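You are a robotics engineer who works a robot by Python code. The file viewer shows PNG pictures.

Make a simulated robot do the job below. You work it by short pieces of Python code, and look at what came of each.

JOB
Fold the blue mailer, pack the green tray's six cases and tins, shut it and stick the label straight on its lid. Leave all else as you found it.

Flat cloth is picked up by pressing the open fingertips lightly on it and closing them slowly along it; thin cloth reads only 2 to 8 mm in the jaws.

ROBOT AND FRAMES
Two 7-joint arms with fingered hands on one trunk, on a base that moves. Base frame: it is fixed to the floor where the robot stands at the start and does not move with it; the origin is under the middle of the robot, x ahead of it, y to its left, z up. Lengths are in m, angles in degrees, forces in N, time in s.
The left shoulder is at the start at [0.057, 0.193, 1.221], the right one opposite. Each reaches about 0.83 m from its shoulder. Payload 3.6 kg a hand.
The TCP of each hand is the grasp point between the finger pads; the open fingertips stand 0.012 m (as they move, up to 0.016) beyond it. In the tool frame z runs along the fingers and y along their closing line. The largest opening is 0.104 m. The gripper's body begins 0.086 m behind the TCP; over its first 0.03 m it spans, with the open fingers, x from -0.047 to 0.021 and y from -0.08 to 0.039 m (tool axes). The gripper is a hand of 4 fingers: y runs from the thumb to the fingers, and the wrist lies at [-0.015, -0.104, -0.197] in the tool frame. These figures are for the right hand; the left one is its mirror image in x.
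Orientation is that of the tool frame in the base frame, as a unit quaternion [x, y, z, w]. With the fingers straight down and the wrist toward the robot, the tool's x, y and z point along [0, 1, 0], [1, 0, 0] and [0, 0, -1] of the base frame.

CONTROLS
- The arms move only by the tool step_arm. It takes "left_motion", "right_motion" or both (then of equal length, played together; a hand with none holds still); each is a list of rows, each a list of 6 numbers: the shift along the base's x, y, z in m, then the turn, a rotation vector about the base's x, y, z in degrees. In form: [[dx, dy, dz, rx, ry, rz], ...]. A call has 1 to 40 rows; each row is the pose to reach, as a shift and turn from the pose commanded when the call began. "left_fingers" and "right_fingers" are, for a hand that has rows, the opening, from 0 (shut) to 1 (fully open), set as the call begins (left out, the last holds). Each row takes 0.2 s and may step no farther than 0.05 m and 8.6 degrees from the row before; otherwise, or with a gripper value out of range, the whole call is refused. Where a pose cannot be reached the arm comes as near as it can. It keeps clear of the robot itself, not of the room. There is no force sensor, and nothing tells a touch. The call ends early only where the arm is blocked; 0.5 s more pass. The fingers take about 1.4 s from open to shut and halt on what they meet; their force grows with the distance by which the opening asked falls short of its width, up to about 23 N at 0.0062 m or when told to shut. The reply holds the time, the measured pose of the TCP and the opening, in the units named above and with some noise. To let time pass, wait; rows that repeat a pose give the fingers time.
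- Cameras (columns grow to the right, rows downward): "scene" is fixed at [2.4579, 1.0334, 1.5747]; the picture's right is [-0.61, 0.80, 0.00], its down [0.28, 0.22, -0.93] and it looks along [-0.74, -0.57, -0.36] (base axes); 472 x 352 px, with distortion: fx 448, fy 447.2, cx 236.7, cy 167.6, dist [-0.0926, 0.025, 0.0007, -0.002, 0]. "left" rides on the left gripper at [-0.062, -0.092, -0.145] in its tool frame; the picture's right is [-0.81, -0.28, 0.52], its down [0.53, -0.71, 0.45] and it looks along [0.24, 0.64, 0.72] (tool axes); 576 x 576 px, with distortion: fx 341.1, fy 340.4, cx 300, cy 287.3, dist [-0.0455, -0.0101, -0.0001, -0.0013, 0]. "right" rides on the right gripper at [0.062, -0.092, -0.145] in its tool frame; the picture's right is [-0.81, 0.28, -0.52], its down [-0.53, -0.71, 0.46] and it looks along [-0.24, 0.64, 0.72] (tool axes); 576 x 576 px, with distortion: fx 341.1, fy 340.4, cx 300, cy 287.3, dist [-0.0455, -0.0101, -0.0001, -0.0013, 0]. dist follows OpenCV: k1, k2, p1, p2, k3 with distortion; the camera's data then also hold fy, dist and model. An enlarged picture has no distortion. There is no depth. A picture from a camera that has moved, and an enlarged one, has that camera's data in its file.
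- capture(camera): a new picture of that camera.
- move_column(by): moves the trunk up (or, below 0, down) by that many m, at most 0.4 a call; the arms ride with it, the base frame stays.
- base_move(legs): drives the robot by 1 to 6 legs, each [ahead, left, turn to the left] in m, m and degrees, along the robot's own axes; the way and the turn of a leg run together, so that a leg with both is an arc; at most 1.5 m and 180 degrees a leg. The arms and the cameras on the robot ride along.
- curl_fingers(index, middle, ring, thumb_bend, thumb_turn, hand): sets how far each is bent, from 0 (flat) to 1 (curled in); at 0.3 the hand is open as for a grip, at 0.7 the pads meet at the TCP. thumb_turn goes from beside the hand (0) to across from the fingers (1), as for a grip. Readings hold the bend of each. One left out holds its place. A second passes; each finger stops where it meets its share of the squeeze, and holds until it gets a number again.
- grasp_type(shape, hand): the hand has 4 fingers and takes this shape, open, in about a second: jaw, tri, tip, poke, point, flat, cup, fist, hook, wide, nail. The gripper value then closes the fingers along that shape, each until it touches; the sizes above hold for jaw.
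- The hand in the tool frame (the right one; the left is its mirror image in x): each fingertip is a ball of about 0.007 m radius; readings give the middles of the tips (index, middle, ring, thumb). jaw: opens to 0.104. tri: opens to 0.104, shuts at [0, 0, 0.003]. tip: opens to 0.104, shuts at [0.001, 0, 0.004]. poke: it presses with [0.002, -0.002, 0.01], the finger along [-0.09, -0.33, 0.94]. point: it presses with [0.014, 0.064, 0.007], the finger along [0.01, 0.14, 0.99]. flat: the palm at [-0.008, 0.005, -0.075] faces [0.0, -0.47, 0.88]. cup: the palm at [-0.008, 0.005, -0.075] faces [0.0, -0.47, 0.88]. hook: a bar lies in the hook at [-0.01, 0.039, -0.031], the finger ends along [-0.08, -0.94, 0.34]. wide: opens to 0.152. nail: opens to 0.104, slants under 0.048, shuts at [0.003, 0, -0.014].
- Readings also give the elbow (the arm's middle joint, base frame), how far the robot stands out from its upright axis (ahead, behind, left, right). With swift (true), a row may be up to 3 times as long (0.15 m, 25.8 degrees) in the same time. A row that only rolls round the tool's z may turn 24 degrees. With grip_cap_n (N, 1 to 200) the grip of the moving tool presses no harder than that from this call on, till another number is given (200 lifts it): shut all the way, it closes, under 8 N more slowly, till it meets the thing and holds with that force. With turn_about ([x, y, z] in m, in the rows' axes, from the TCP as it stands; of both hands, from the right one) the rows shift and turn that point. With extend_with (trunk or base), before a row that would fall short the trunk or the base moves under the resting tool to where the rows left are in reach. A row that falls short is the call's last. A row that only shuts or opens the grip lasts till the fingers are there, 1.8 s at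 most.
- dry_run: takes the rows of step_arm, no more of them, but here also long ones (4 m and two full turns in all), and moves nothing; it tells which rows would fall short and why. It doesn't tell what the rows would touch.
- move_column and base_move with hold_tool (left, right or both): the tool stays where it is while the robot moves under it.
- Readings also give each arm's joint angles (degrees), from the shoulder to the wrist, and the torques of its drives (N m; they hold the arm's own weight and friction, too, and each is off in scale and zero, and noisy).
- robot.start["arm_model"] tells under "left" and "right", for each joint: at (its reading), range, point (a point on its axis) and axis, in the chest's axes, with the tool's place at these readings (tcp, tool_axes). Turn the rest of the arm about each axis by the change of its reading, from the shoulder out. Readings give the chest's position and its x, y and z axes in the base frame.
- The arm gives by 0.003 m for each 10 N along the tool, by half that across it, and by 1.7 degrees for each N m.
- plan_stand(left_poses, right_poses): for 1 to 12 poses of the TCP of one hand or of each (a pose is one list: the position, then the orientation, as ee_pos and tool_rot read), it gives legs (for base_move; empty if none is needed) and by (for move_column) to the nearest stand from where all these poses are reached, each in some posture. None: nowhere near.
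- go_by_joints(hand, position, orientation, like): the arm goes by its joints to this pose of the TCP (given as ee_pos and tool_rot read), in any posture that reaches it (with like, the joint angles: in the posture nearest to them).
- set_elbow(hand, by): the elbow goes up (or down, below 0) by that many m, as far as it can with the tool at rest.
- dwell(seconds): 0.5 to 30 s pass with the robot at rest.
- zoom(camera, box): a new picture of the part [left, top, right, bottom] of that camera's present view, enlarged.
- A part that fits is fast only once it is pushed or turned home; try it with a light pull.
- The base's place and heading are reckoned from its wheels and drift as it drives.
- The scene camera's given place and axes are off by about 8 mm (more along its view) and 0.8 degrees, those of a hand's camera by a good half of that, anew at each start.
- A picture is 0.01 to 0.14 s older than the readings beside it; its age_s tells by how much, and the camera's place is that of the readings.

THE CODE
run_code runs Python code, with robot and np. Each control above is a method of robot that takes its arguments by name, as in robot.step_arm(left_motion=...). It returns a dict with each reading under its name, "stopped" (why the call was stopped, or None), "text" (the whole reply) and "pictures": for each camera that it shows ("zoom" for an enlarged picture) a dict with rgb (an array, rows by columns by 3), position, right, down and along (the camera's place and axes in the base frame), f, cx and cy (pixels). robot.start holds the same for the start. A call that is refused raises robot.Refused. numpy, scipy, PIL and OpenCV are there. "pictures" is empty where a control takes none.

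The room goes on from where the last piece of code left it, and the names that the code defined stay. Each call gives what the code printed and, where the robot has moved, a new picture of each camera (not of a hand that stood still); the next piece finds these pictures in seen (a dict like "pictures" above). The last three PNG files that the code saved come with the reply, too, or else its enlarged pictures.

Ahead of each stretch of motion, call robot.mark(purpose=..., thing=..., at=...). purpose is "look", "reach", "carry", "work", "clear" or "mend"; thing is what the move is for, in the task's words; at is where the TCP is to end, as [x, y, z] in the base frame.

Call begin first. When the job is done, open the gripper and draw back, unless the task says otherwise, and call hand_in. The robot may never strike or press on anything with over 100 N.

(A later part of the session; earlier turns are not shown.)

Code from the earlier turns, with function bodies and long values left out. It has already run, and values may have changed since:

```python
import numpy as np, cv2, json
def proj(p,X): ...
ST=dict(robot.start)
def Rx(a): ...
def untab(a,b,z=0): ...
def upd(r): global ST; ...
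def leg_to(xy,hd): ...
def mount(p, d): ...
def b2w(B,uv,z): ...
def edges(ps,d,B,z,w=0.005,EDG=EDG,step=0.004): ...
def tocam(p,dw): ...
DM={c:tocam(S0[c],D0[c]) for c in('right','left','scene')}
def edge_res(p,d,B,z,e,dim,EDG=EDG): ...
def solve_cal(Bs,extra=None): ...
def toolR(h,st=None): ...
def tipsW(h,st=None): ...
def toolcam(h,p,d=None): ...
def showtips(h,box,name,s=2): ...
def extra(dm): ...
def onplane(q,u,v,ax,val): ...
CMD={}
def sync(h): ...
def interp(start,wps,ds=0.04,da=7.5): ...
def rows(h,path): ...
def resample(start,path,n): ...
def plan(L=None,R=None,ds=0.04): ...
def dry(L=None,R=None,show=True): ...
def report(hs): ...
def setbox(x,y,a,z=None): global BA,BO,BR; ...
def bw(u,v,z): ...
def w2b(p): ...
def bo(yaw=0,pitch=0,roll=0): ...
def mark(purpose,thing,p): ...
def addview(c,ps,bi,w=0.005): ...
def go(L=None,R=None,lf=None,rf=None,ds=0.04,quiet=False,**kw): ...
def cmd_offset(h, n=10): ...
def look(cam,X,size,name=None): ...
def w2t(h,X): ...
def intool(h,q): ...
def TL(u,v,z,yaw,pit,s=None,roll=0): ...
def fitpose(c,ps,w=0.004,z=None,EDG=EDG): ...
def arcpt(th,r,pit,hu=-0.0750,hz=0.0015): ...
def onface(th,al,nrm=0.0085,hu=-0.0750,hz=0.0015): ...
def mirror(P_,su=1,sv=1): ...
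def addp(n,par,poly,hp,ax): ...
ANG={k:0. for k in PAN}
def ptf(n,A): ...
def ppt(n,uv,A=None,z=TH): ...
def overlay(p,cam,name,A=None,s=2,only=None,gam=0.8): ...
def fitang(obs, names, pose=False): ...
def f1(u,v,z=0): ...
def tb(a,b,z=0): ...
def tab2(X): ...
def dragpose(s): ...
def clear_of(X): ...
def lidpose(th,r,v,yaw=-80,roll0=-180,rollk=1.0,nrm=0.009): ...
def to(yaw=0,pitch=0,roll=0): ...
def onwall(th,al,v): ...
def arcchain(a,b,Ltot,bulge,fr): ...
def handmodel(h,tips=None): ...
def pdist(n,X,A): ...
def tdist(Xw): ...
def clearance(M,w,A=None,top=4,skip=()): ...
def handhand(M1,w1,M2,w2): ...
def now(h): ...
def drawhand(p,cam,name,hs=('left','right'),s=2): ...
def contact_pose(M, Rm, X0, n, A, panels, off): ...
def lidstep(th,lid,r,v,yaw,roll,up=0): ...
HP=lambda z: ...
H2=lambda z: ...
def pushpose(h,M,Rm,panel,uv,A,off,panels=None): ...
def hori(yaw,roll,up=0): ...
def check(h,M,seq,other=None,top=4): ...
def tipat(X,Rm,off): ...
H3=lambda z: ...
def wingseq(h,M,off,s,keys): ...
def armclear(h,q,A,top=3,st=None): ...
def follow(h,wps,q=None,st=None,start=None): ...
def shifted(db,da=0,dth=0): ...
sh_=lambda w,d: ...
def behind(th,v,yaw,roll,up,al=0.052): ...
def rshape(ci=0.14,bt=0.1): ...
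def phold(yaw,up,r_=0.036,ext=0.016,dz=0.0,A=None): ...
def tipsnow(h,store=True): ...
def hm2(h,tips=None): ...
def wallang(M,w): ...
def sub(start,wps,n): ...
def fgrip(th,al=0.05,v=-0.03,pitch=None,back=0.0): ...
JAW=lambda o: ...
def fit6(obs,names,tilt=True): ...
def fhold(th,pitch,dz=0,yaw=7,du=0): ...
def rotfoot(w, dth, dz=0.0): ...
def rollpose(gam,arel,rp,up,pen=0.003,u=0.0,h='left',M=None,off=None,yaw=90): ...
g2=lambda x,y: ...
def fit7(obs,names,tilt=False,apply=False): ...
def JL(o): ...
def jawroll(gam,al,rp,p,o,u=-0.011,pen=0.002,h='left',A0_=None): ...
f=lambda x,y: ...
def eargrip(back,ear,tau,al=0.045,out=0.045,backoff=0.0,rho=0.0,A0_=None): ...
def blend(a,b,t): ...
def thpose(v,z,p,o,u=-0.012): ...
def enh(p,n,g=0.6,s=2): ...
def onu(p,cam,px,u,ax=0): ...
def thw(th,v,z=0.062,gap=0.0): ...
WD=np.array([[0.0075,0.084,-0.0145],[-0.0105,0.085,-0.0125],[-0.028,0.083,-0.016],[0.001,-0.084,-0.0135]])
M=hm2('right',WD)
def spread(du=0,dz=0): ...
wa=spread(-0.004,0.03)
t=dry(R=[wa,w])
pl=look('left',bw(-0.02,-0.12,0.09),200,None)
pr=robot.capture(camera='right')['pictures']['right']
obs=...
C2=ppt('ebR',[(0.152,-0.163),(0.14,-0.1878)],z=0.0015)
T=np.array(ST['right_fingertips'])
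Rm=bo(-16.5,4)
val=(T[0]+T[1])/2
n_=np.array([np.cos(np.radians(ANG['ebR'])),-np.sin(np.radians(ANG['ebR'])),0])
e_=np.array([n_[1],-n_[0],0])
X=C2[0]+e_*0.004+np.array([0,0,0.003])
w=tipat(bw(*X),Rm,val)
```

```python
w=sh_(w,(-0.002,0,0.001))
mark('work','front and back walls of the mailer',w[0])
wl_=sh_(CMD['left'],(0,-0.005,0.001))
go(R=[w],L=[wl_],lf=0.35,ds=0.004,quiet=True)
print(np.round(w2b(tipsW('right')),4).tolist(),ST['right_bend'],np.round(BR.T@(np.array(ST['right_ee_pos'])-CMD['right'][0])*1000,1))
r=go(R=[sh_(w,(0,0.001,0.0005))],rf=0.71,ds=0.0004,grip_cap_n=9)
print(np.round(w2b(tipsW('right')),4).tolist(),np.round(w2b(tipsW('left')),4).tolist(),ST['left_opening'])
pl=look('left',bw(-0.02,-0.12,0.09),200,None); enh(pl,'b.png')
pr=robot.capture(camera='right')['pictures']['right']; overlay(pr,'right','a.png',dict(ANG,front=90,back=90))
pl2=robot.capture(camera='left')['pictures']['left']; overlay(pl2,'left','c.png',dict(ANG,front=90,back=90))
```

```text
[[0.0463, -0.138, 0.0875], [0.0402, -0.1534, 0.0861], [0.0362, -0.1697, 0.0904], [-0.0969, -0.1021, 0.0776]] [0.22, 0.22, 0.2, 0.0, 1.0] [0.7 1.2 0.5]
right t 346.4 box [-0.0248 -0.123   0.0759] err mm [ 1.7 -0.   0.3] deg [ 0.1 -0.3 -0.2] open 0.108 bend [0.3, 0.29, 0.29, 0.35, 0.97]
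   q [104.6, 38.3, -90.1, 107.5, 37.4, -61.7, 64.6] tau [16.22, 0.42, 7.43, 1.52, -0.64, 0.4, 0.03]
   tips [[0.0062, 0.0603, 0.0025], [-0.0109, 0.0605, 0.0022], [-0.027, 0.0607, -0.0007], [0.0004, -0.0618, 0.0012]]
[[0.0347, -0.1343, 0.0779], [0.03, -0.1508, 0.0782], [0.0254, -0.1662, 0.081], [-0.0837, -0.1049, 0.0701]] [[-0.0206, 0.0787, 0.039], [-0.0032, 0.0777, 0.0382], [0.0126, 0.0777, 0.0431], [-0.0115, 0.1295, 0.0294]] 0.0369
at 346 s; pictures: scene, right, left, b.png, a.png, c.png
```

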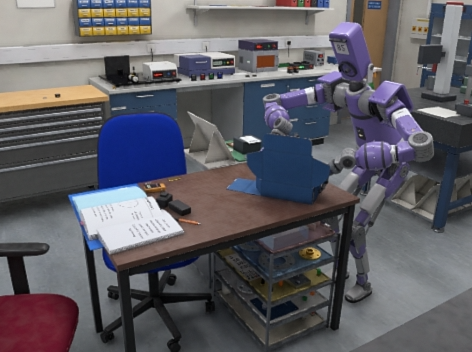

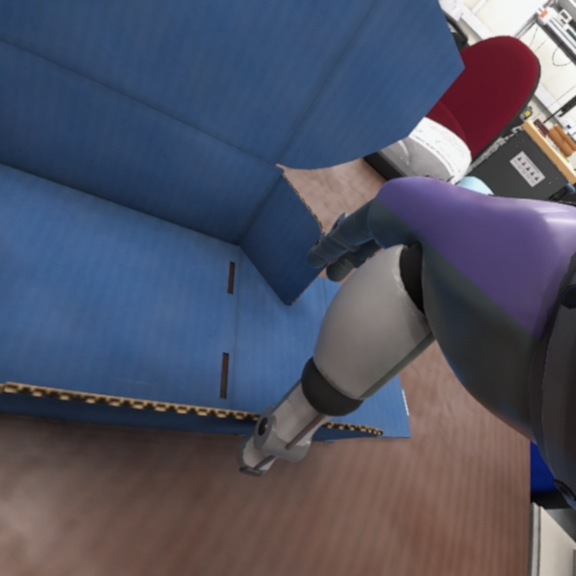

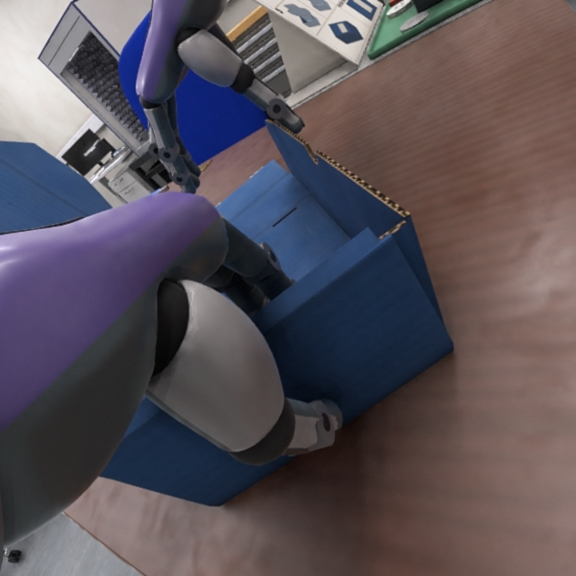

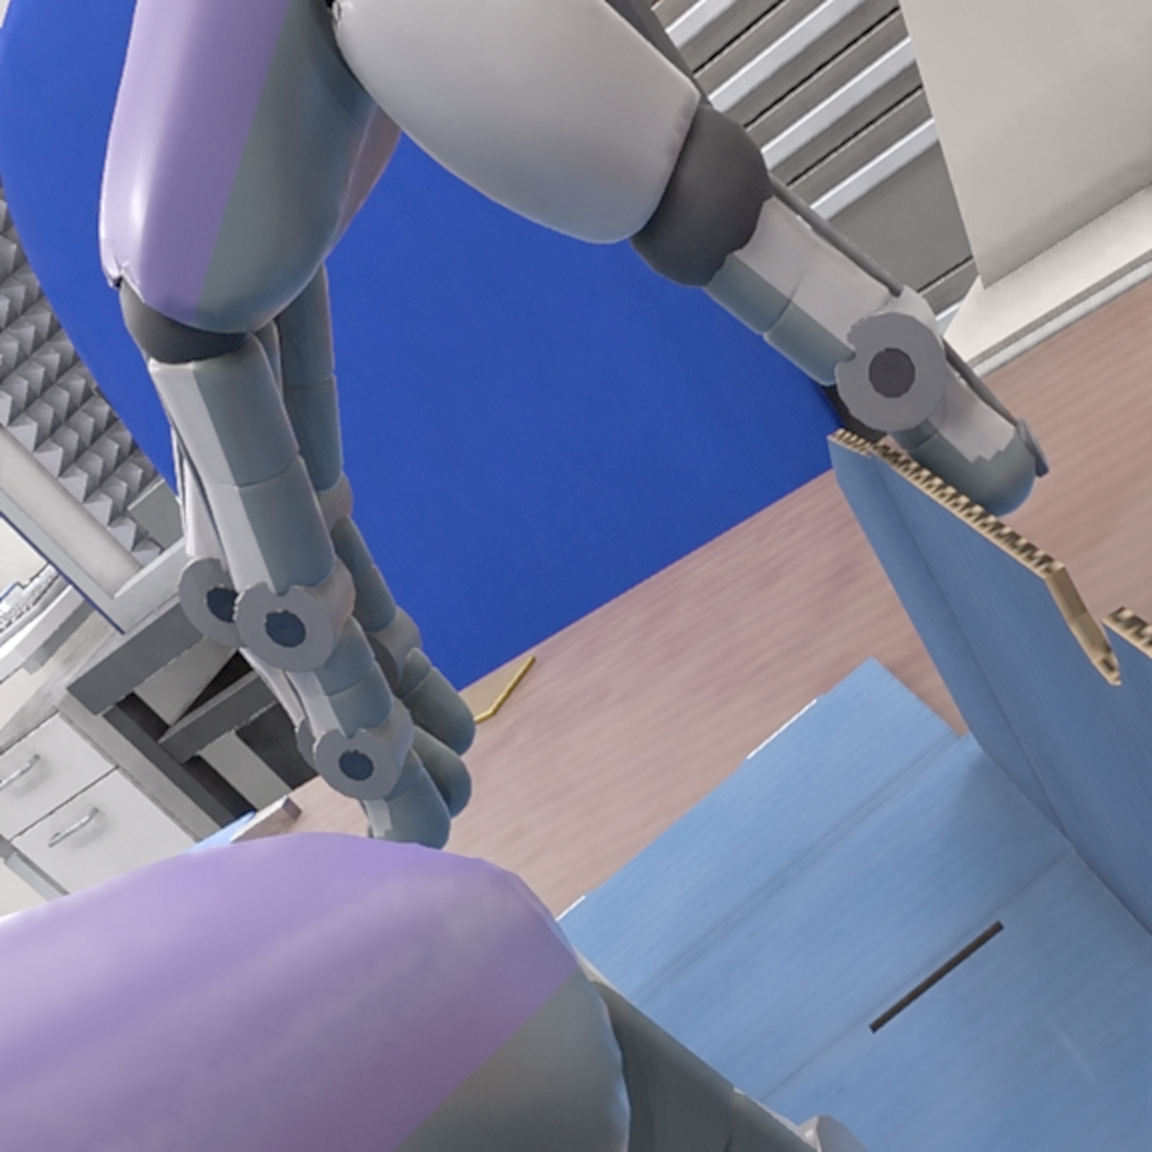

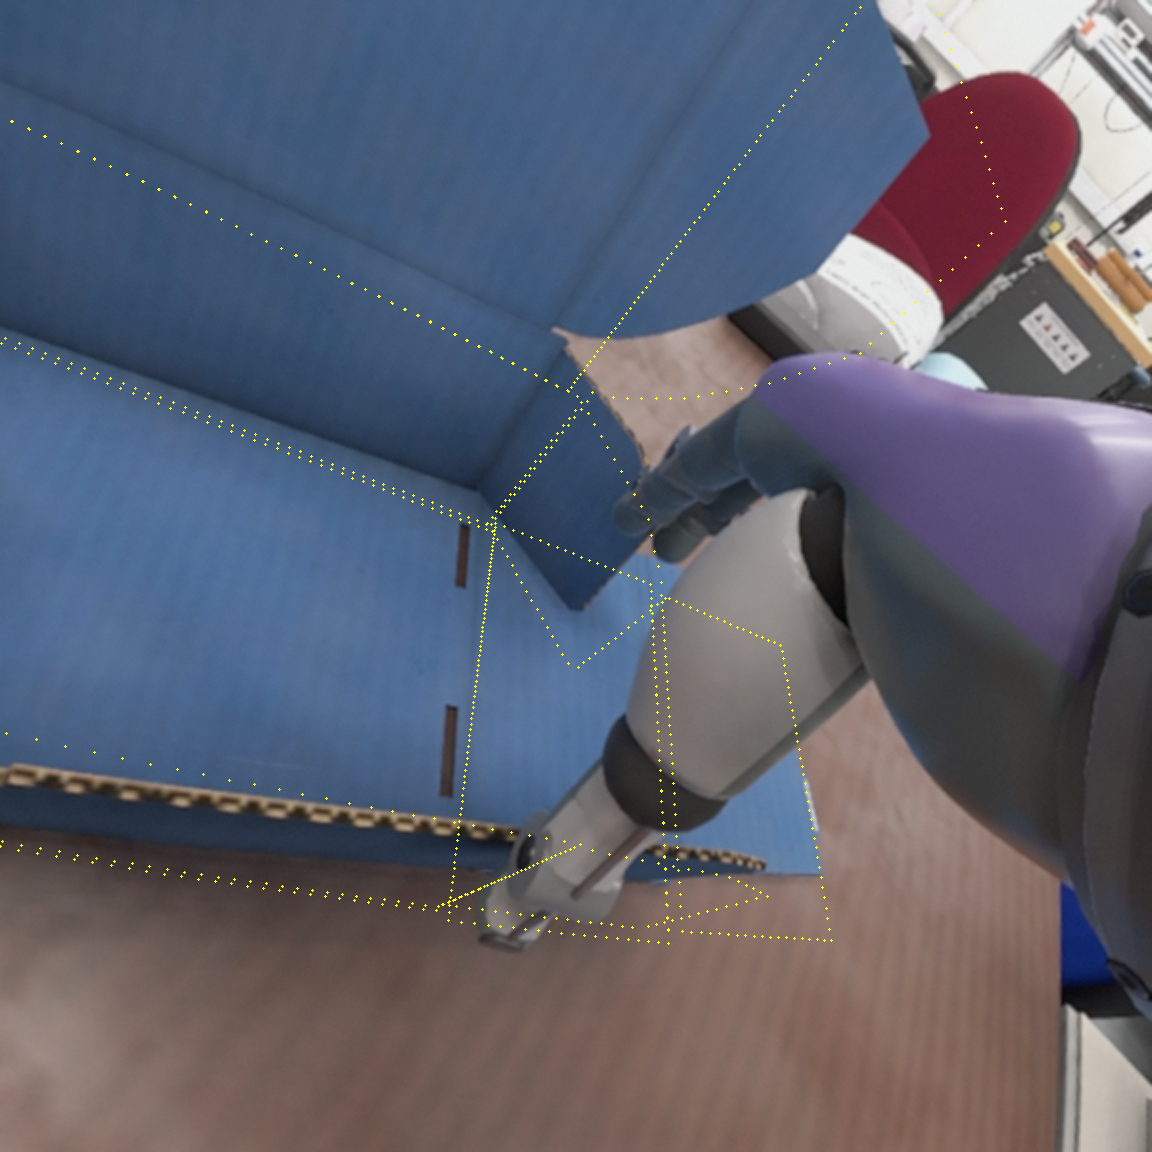

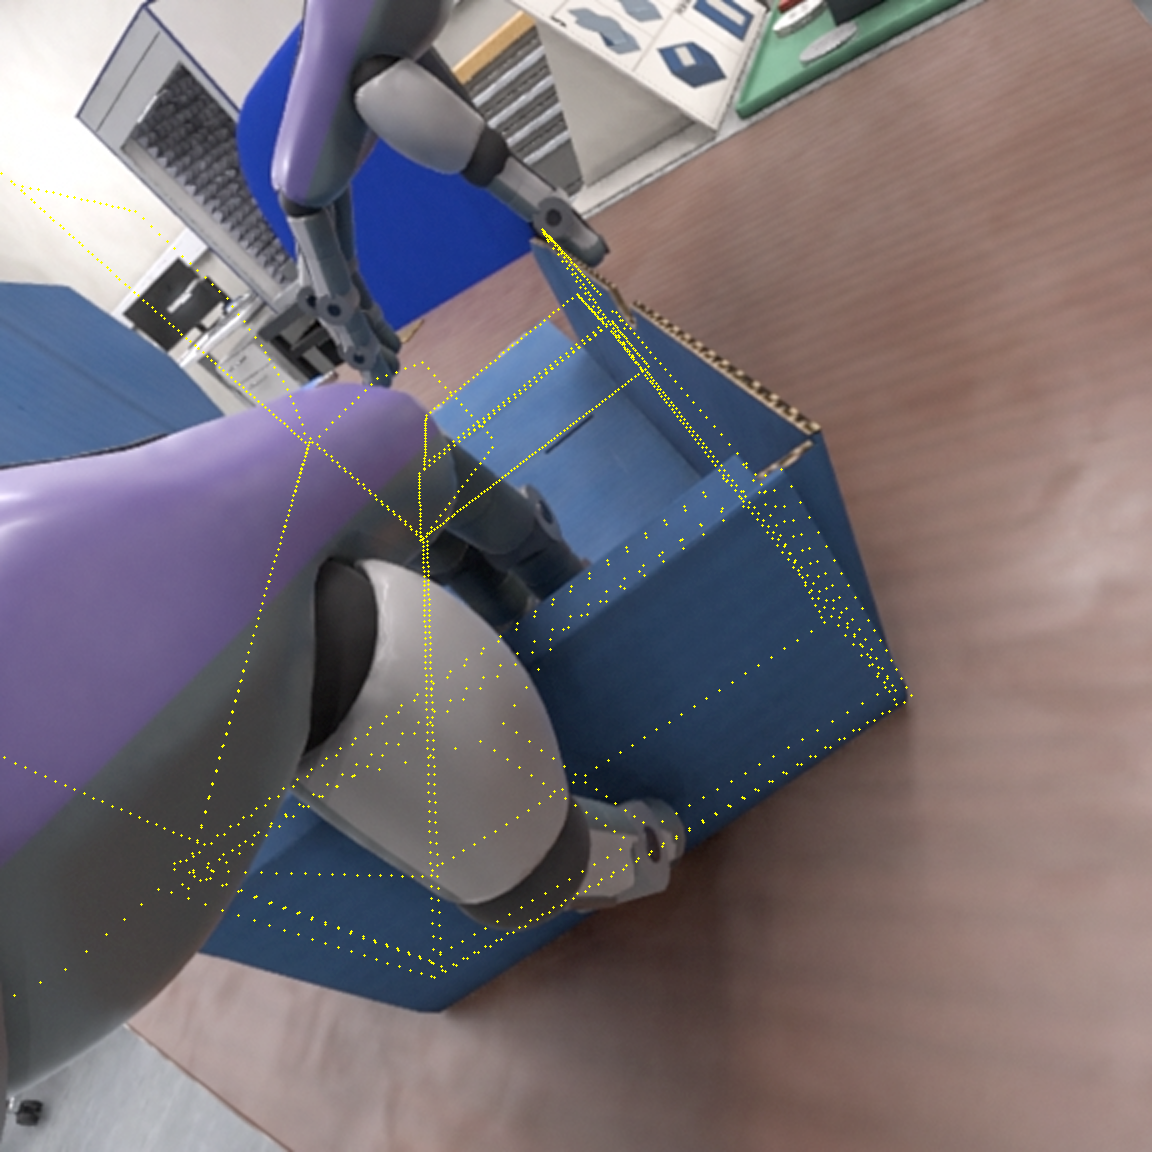

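```python
obs=[(pr,'right','efR',(-0.14,-0.1878),f(764,866)),(pr,'right','iwR',(-0.0712,-0.2857),f(821,875)),(pr,'right','back',(0.157,-0.1153),f(566,336)),(pr,'right','ebR',(0.081,-0.186),f(580,609)),(pr,'right','dfR',(0.275,-0.1794),f(930,136)),(pr,'right','base',(0.0406,-0.112,0.003),f(463,556)),(pr,'right','base',(-0.0406,-0.112,0.003),f(449,751)),(pl,'left','base',(-0.0406,-0.112,0.003),f(936,977)),(pl,'left','iwR',(-0.0712,-0.2857),f(873,656)),
(pl2,'left','owL',(-0.078,0.2005),f(783,470)),(pl2,'left','owL',(-0.078,0.1183),f(906,698)),(pl2,'left','owL',(0.078,0.1183),f(438,1010)),(pl2,'left','front',(-0.1577,0.1153),f(821,430))]
fit7(obs,['front','back','ebR','owL'],apply=True)
ANG.update(stL=58,iwL=93)
def earpt(out,A=None,up=0.0,side=0.0):
    A=A or ANG; al=0.1552-0.0032*out/0.0477
    X=ppt('ebR',(al,-(0.1153+out)),A,z=0.0015-side)[0]; return X+np.array([0,0,up])
WD=np.array([[0.0073,0.0835,-0.0145],[-0.011,0.084,-0.013],[-0.0285,0.0823,-0.0166],[0.0,-0.0835,-0.014]])
Rm=bo(-12,3,-4); 
wI=tipat(bw(*earpt(0.038,up=0.007+0.004,side=0.002)),Rm,WD[0]); M=hm2('right',WD)
print(np.round(w2b(wI[0]+WD@Rm.T),4).tolist(),clearance(M,wI,ANG,5))
print(np.round(w2b(tipsW('right')),4).tolist(),np.round(w2b(tipsW('left')),4).tolist())
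```

```text
{'front': 80.9, 'back': 82.6, 'ebR': 50.4, 'owL': 88.2} pose [7.9 3.5 3.7] res [1, 0, -1, 0, 0, 4, 0, 0, -2, 1, -1, -1, -1, -1, 0, -1, 2, 1, -1, 1, 2, -1, -2, 1, -1, -2]
table [0.2456 0.4405 0.    ] 38.5
[[0.0578, -0.1411, 0.0924], [0.0546, -0.1592, 0.0922], [0.0491, -0.1756, 0.0969], [-0.1069, -0.1142, 0.0837]] [(4.0, 'ebR', 'indexT'), (9.1, 'front', 'thumb6'), (10.6, 'efR', 'thumbT'), (20.9, 'dfR', 'index7'), (31.5, 'back', 'indexT')]
[[0.0178, -0.1393, 0.0779], [0.012, -0.1554, 0.0782], [0.0063, -0.1705, 0.081], [-0.0984, -0.1022, 0.0701]] [[-0.0235, 0.0769, 0.039], [-0.0062, 0.0747, 0.0382], [0.0096, 0.0738, 0.0431], [-0.0111, 0.127, 0.0294]]
at 346 s; pictures: none, as the robot has not moved
```

```python
Rm=bo(-19,0.5,-5)
wI=tipat(bw(*earpt(0.038,up=0.007+0.004,side=0.002)),Rm,WD[0])
print(np.round(w2b(wI[0]+WD@Rm.T),4).tolist(),clearance(M,wI,ANG,5))
mark('mend','back-right ear of the mailer',wI[0])
c=CMD['right']; wps=[sh_(c,(-0.003,0,0.014))+(0.008,),(wI[0]+np.array([0,0,0.008]),Rm,0.008),wI+(0.005,)]
t=dry(R=wps)
if t.startswith('every'):
    go(R=wps,rf=1.0,grip_cap_n=200)
    print(np.round(w2b(tipsW('right')),4).tolist(),clearance(hm2('right'),now('right'),ANG,4))
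    pz=look('right',bw(*earpt(0.038)),110,None); enh(pz,'a.png'); overlay(pz,'right','c.png')
    print(np.round(proj(mount(pz,DM['right']),np.array([tipsW('right')[0],tipsW('right')[0]-[0,0,0.011]]))*2+1))
    pl=look('left',bw(-0.02,-0.12,0.09),200,None); enh(pl,'b.png')
```

```text
[[0.0578, -0.1411, 0.0924], [0.0523, -0.1586, 0.0925], [0.0451, -0.1742, 0.0976], [-0.1025, -0.0938, 0.0911]] [(4.0, 'ebR', 'indexT'), (8.2, 'front', 'thumbT'), (20.3, 'dfR', 'index7'), (20.5, 'efR', 'thumbT'), (31.5, 'back', 'indexT')]
every row is in reach
right t 348.2 box [-0.0232 -0.1233  0.0765] err mm [ 0.6 -1.2 -1.4] deg [-0.2 -0.3  0.3] open 0.1521 bend [0.15, 0.16, 0.13, 0.0, 1.0]
   q [107.3, 31.8, -90.8, 101.0, 41.6, -66.2, 59.1] tau [16.68, 0.63, 7.5, 1.62, -0.76, 0.29, 0.06]
   tips [[0.0057, 0.0818, -0.0144], [-0.0111, 0.0825, -0.0139], [-0.0281, 0.0833, -0.0172], [-0.0001, -0.0839, -0.0156]]
[[0.0563, -0.1428, 0.0915], [0.0516, -0.1589, 0.0925], [0.047, -0.1749, 0.0973], [-0.1025, -0.0951, 0.0908]] [(3.1, 'ebR', 'indexT'), (8.0, 'front', 'thumbT'), (19.3, 'efR', 'thumbT'), (21.1, 'dfR', 'index7')]
[[717. 526.]
 [604. 615.]]
at 348 s; pictures: scene, right, a.png, c.png, b.png
```

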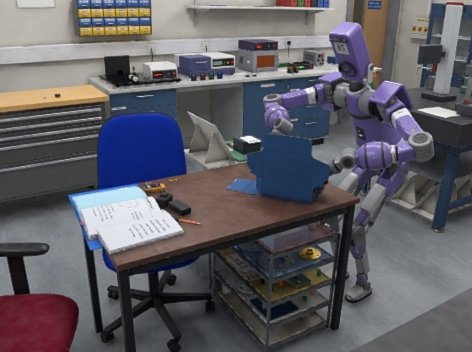

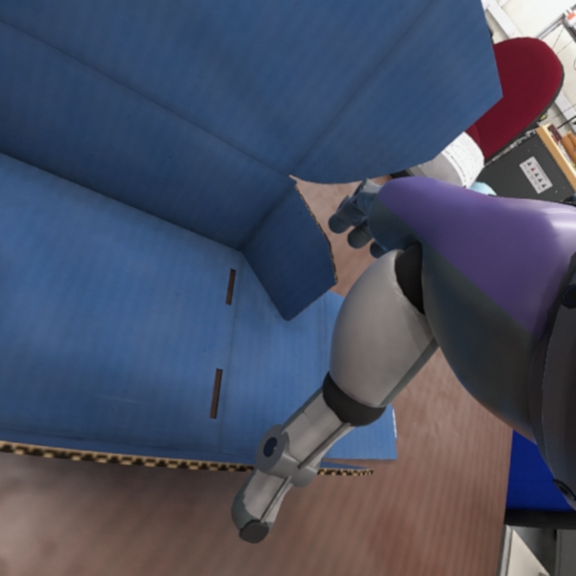

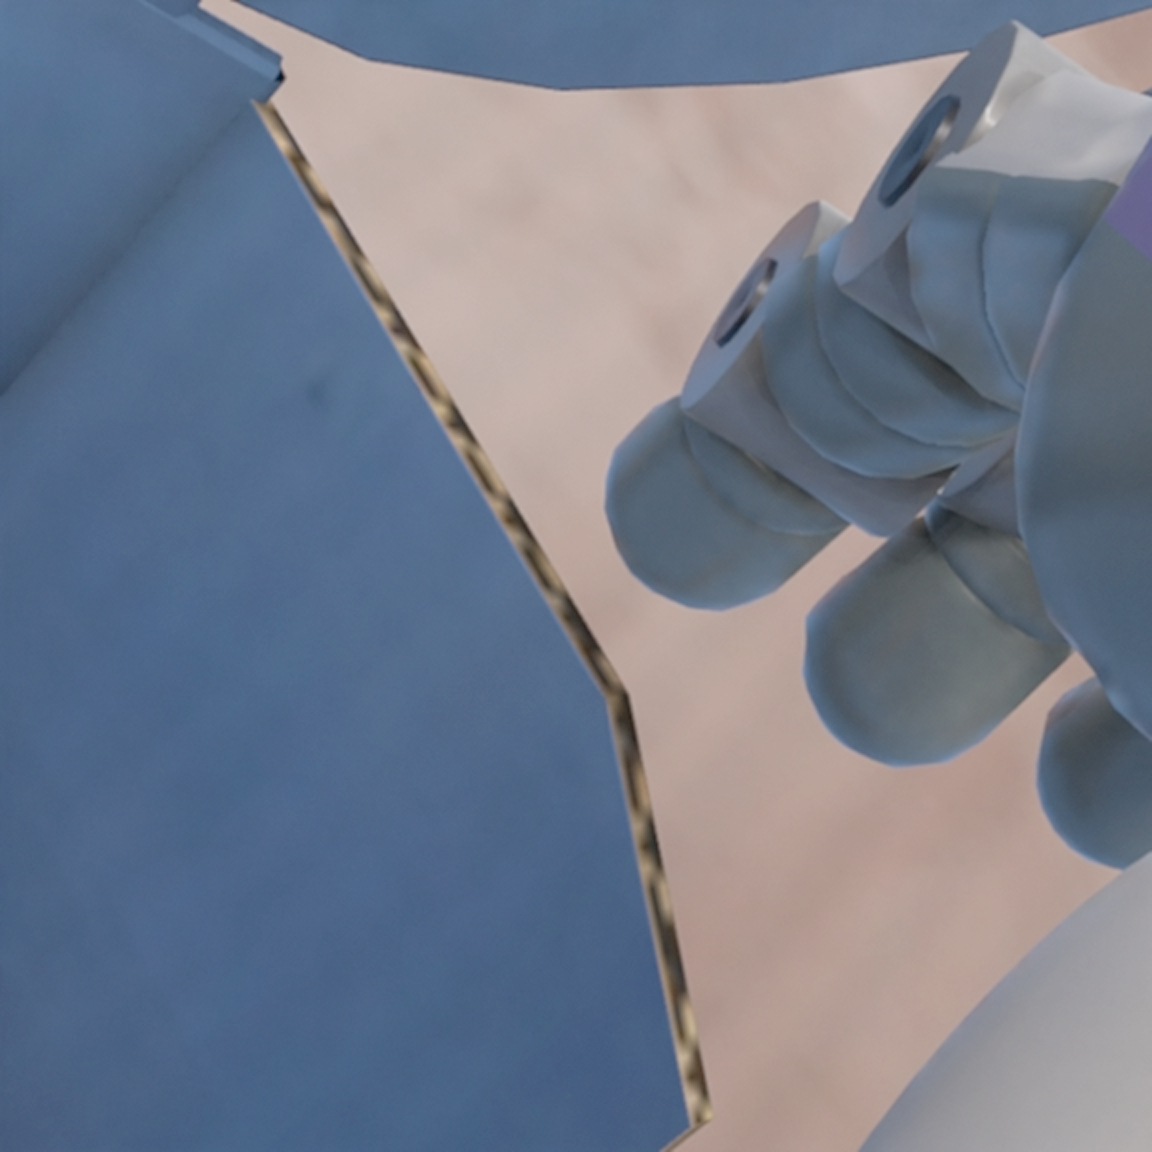

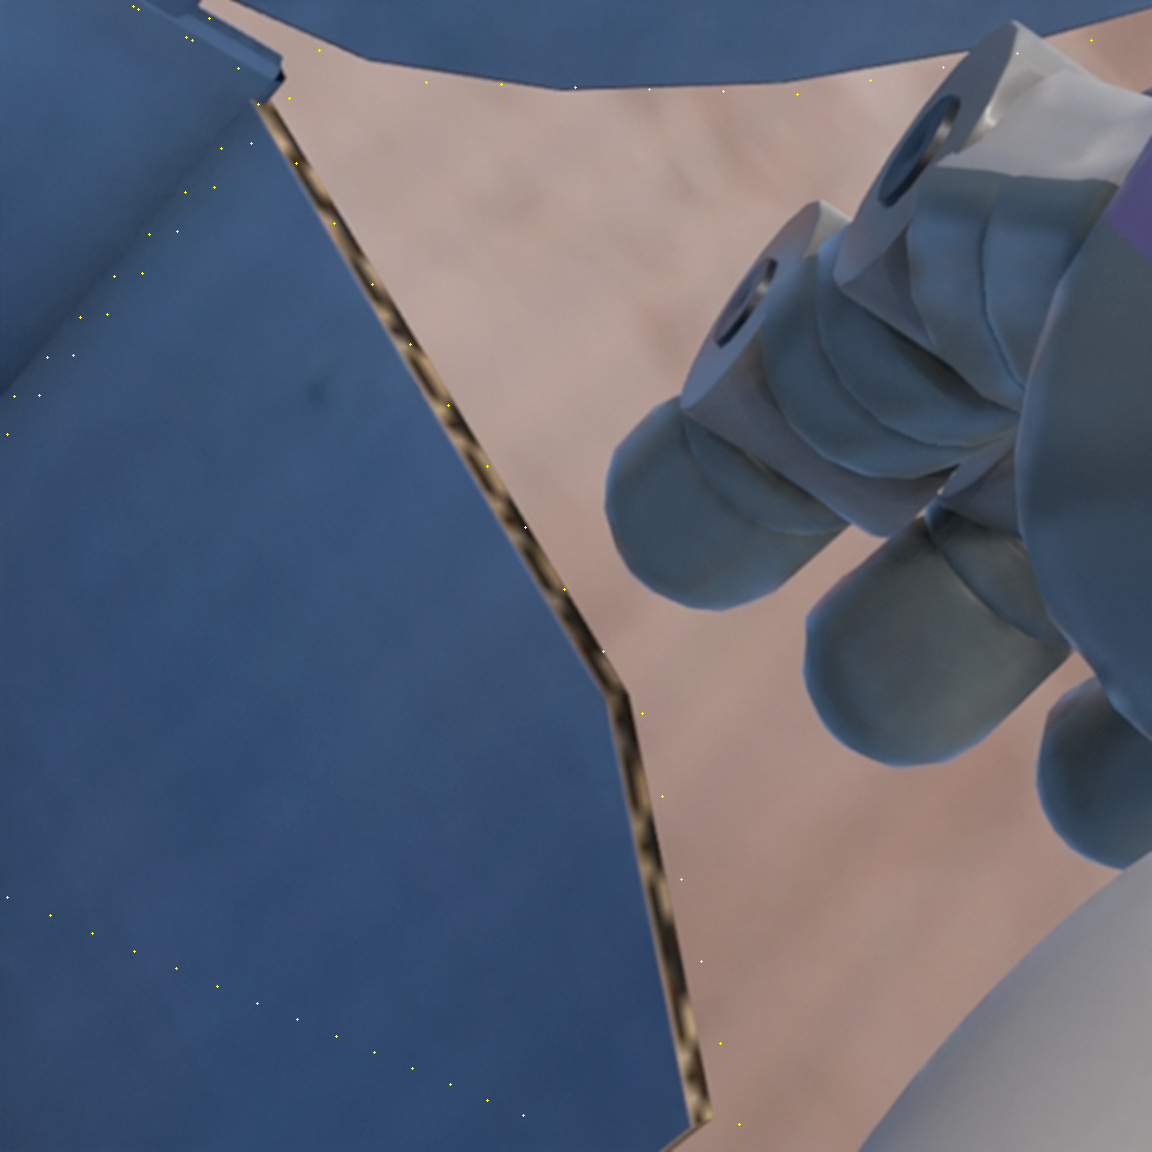

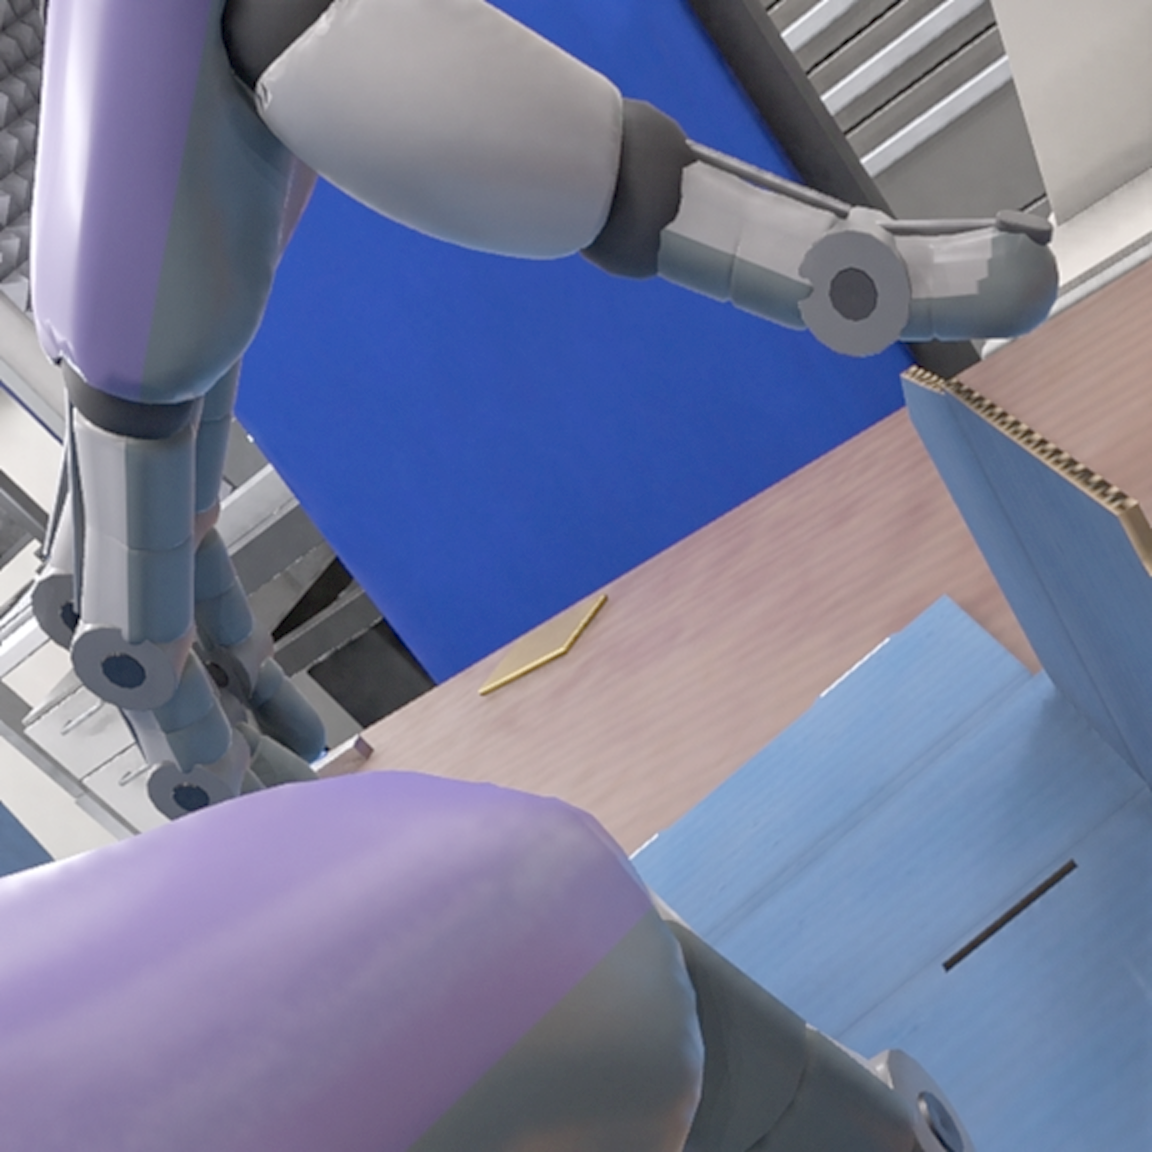

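```python
mark('work','back wall of the mailer',sh_(CMD['right'],(-0.008,0.003,-0.006))[0])
w=sh_(CMD['right'],(0.001,0.0034,-0.002)); w2=sh_(CMD['right'],(0.0,0.0034,-0.0055))
go(R=[w,w2],ds=0.003,quiet=True)
print(np.round(w2b(tipsW('right'))[0],4),ST['right_bend'],np.round(BR.T@(np.array(ST['right_ee_pos'])-CMD['right'][0])*1000,1),ST['right_joint torques'])
r=upd(robot.curl_fingers(hand='right',index=0.23))
print(np.round(w2b(tipsW('right'))[0],4),ST['right_bend'],np.round(BR.T@(np.array(ST['right_ee_pos'])-CMD['right'][0])*1000,1),ST['right_joint torques'])
pz=look('right',bw(*earpt(0.038)),110,None); enh(pz,'a.png')
pr=robot.capture(camera='right')['pictures']['right']; overlay(pr,'right','b.png')
```

```text
[ 0.0576 -0.1386  0.0874] [0.14, 0.16, 0.13, 0.0, 1.0] [ 1.3 -0.2  0. ] [16.35, 0.43, 7.35, 1.63, -0.68, 0.35, 0.05]
[ 0.0513 -0.1404  0.083 ] [0.16, 0.16, 0.13, 0.0, 1.0] [ 1.2 -1.2  1.9] [14.51, 0.57, 5.52, 1.28, 0.12, 0.0, -0.13]
at 351 s; pictures: scene, right, a.png, b.png
```

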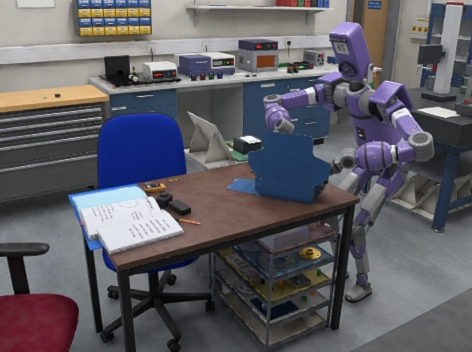

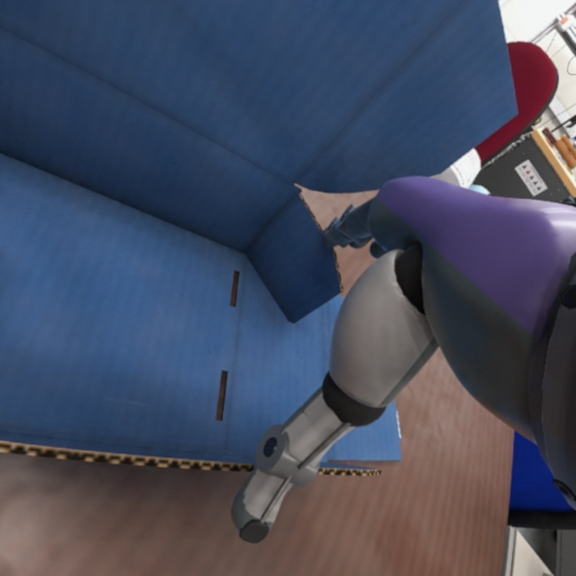

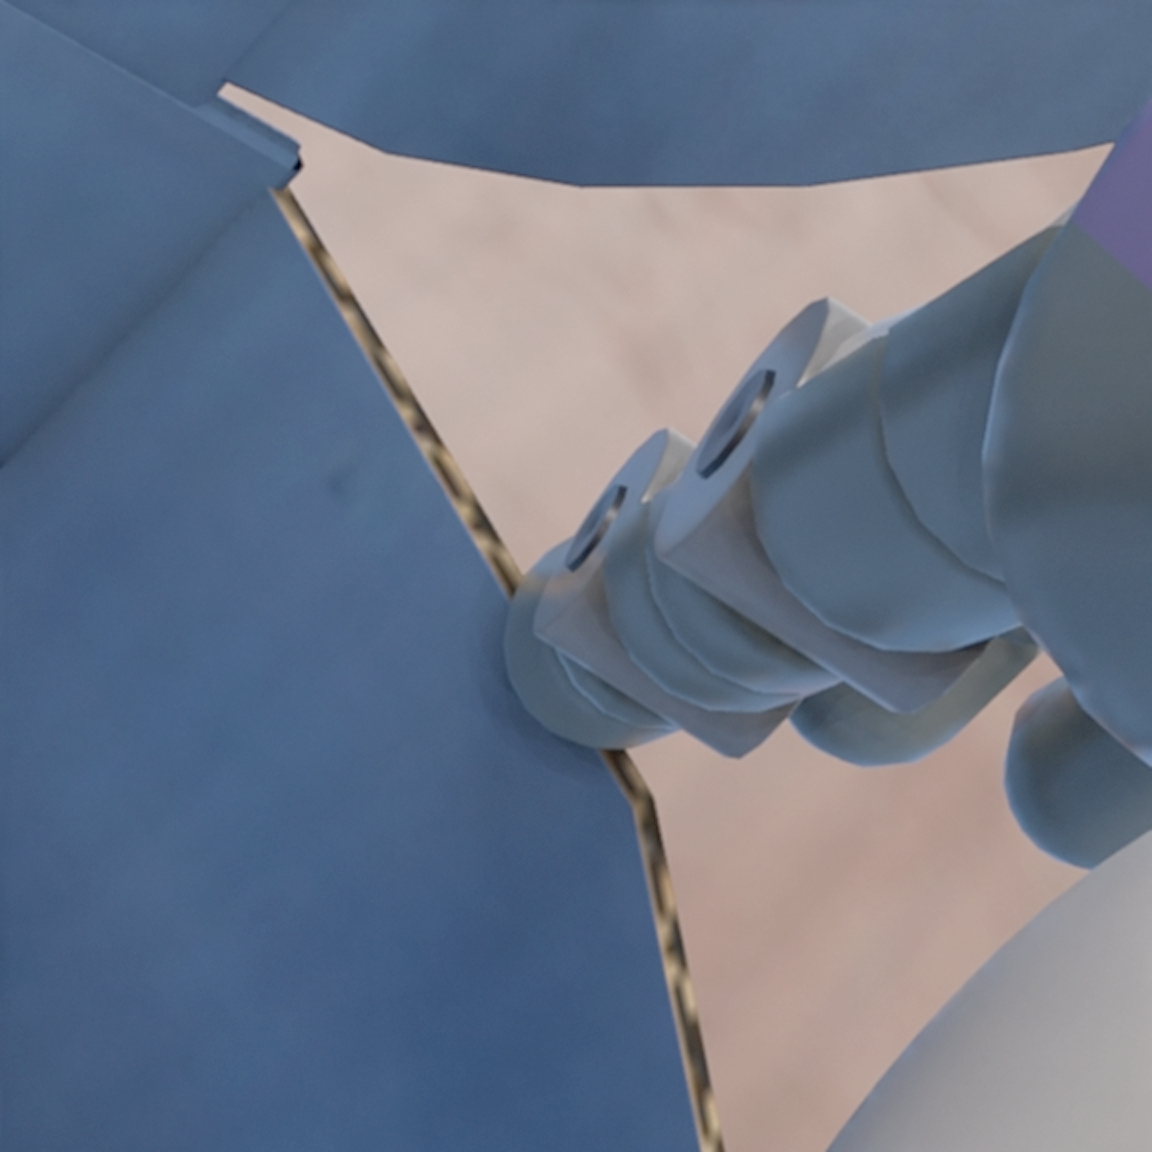

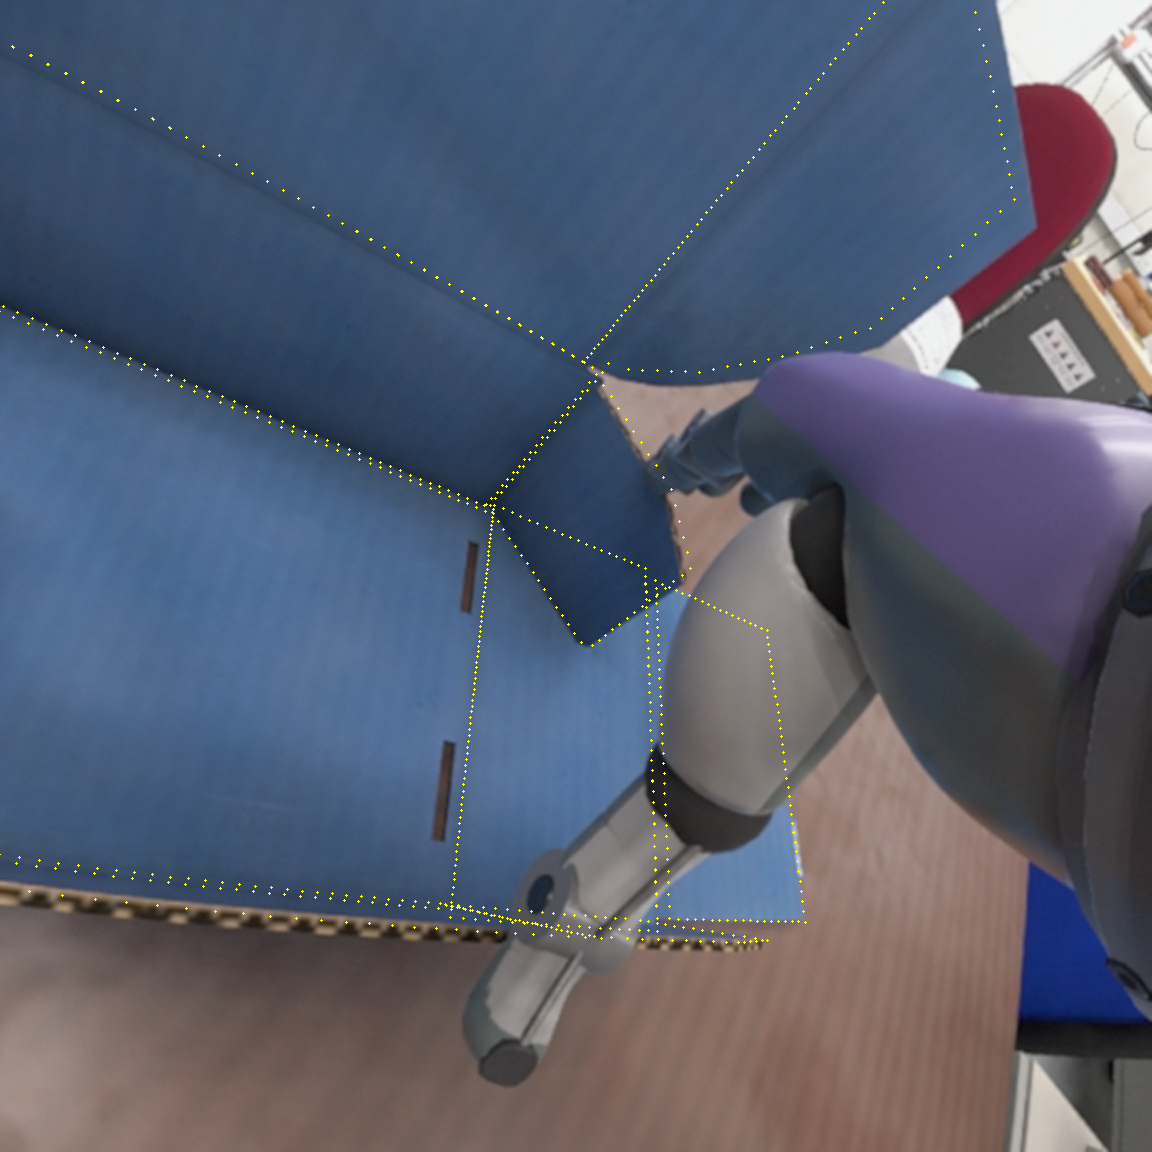

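```python
w=sh_(CMD['right'],(-0.0075,0.0005,-0.003))
go(R=[w],ds=0.002,quiet=True)
print(np.round(w2b(tipsW('right')),4).tolist(),ST['right_bend'],np.round(BR.T@(np.array(ST['right_ee_pos'])-CMD['right'][0])*1000,1),ST['right_joint torques'])
pz=look('right',bw(*earpt(0.038)),110,None); enh(pz,'a.png')
pr=robot.capture(camera='right')['pictures']['right']; overlay(pr,'right','b.png',dict(ANG,back=90))
pl=look('left',bw(-0.02,-0.12,0.09),200,None); enh(pl,'c.png')
```

```text
[[0.0429, -0.1368, 0.0801], [0.0447, -0.1547, 0.0914], [0.04, -0.1706, 0.0962], [-0.1092, -0.0908, 0.0859]] [0.18, 0.16, 0.13, 0.0, 1.0] [ 1.6 -0.9  4.1] [12.35, 1.25, 3.8, 0.9, 0.63, -0.49, -0.14]
at 352 s; pictures: scene, right, a.png, b.png, c.png
```

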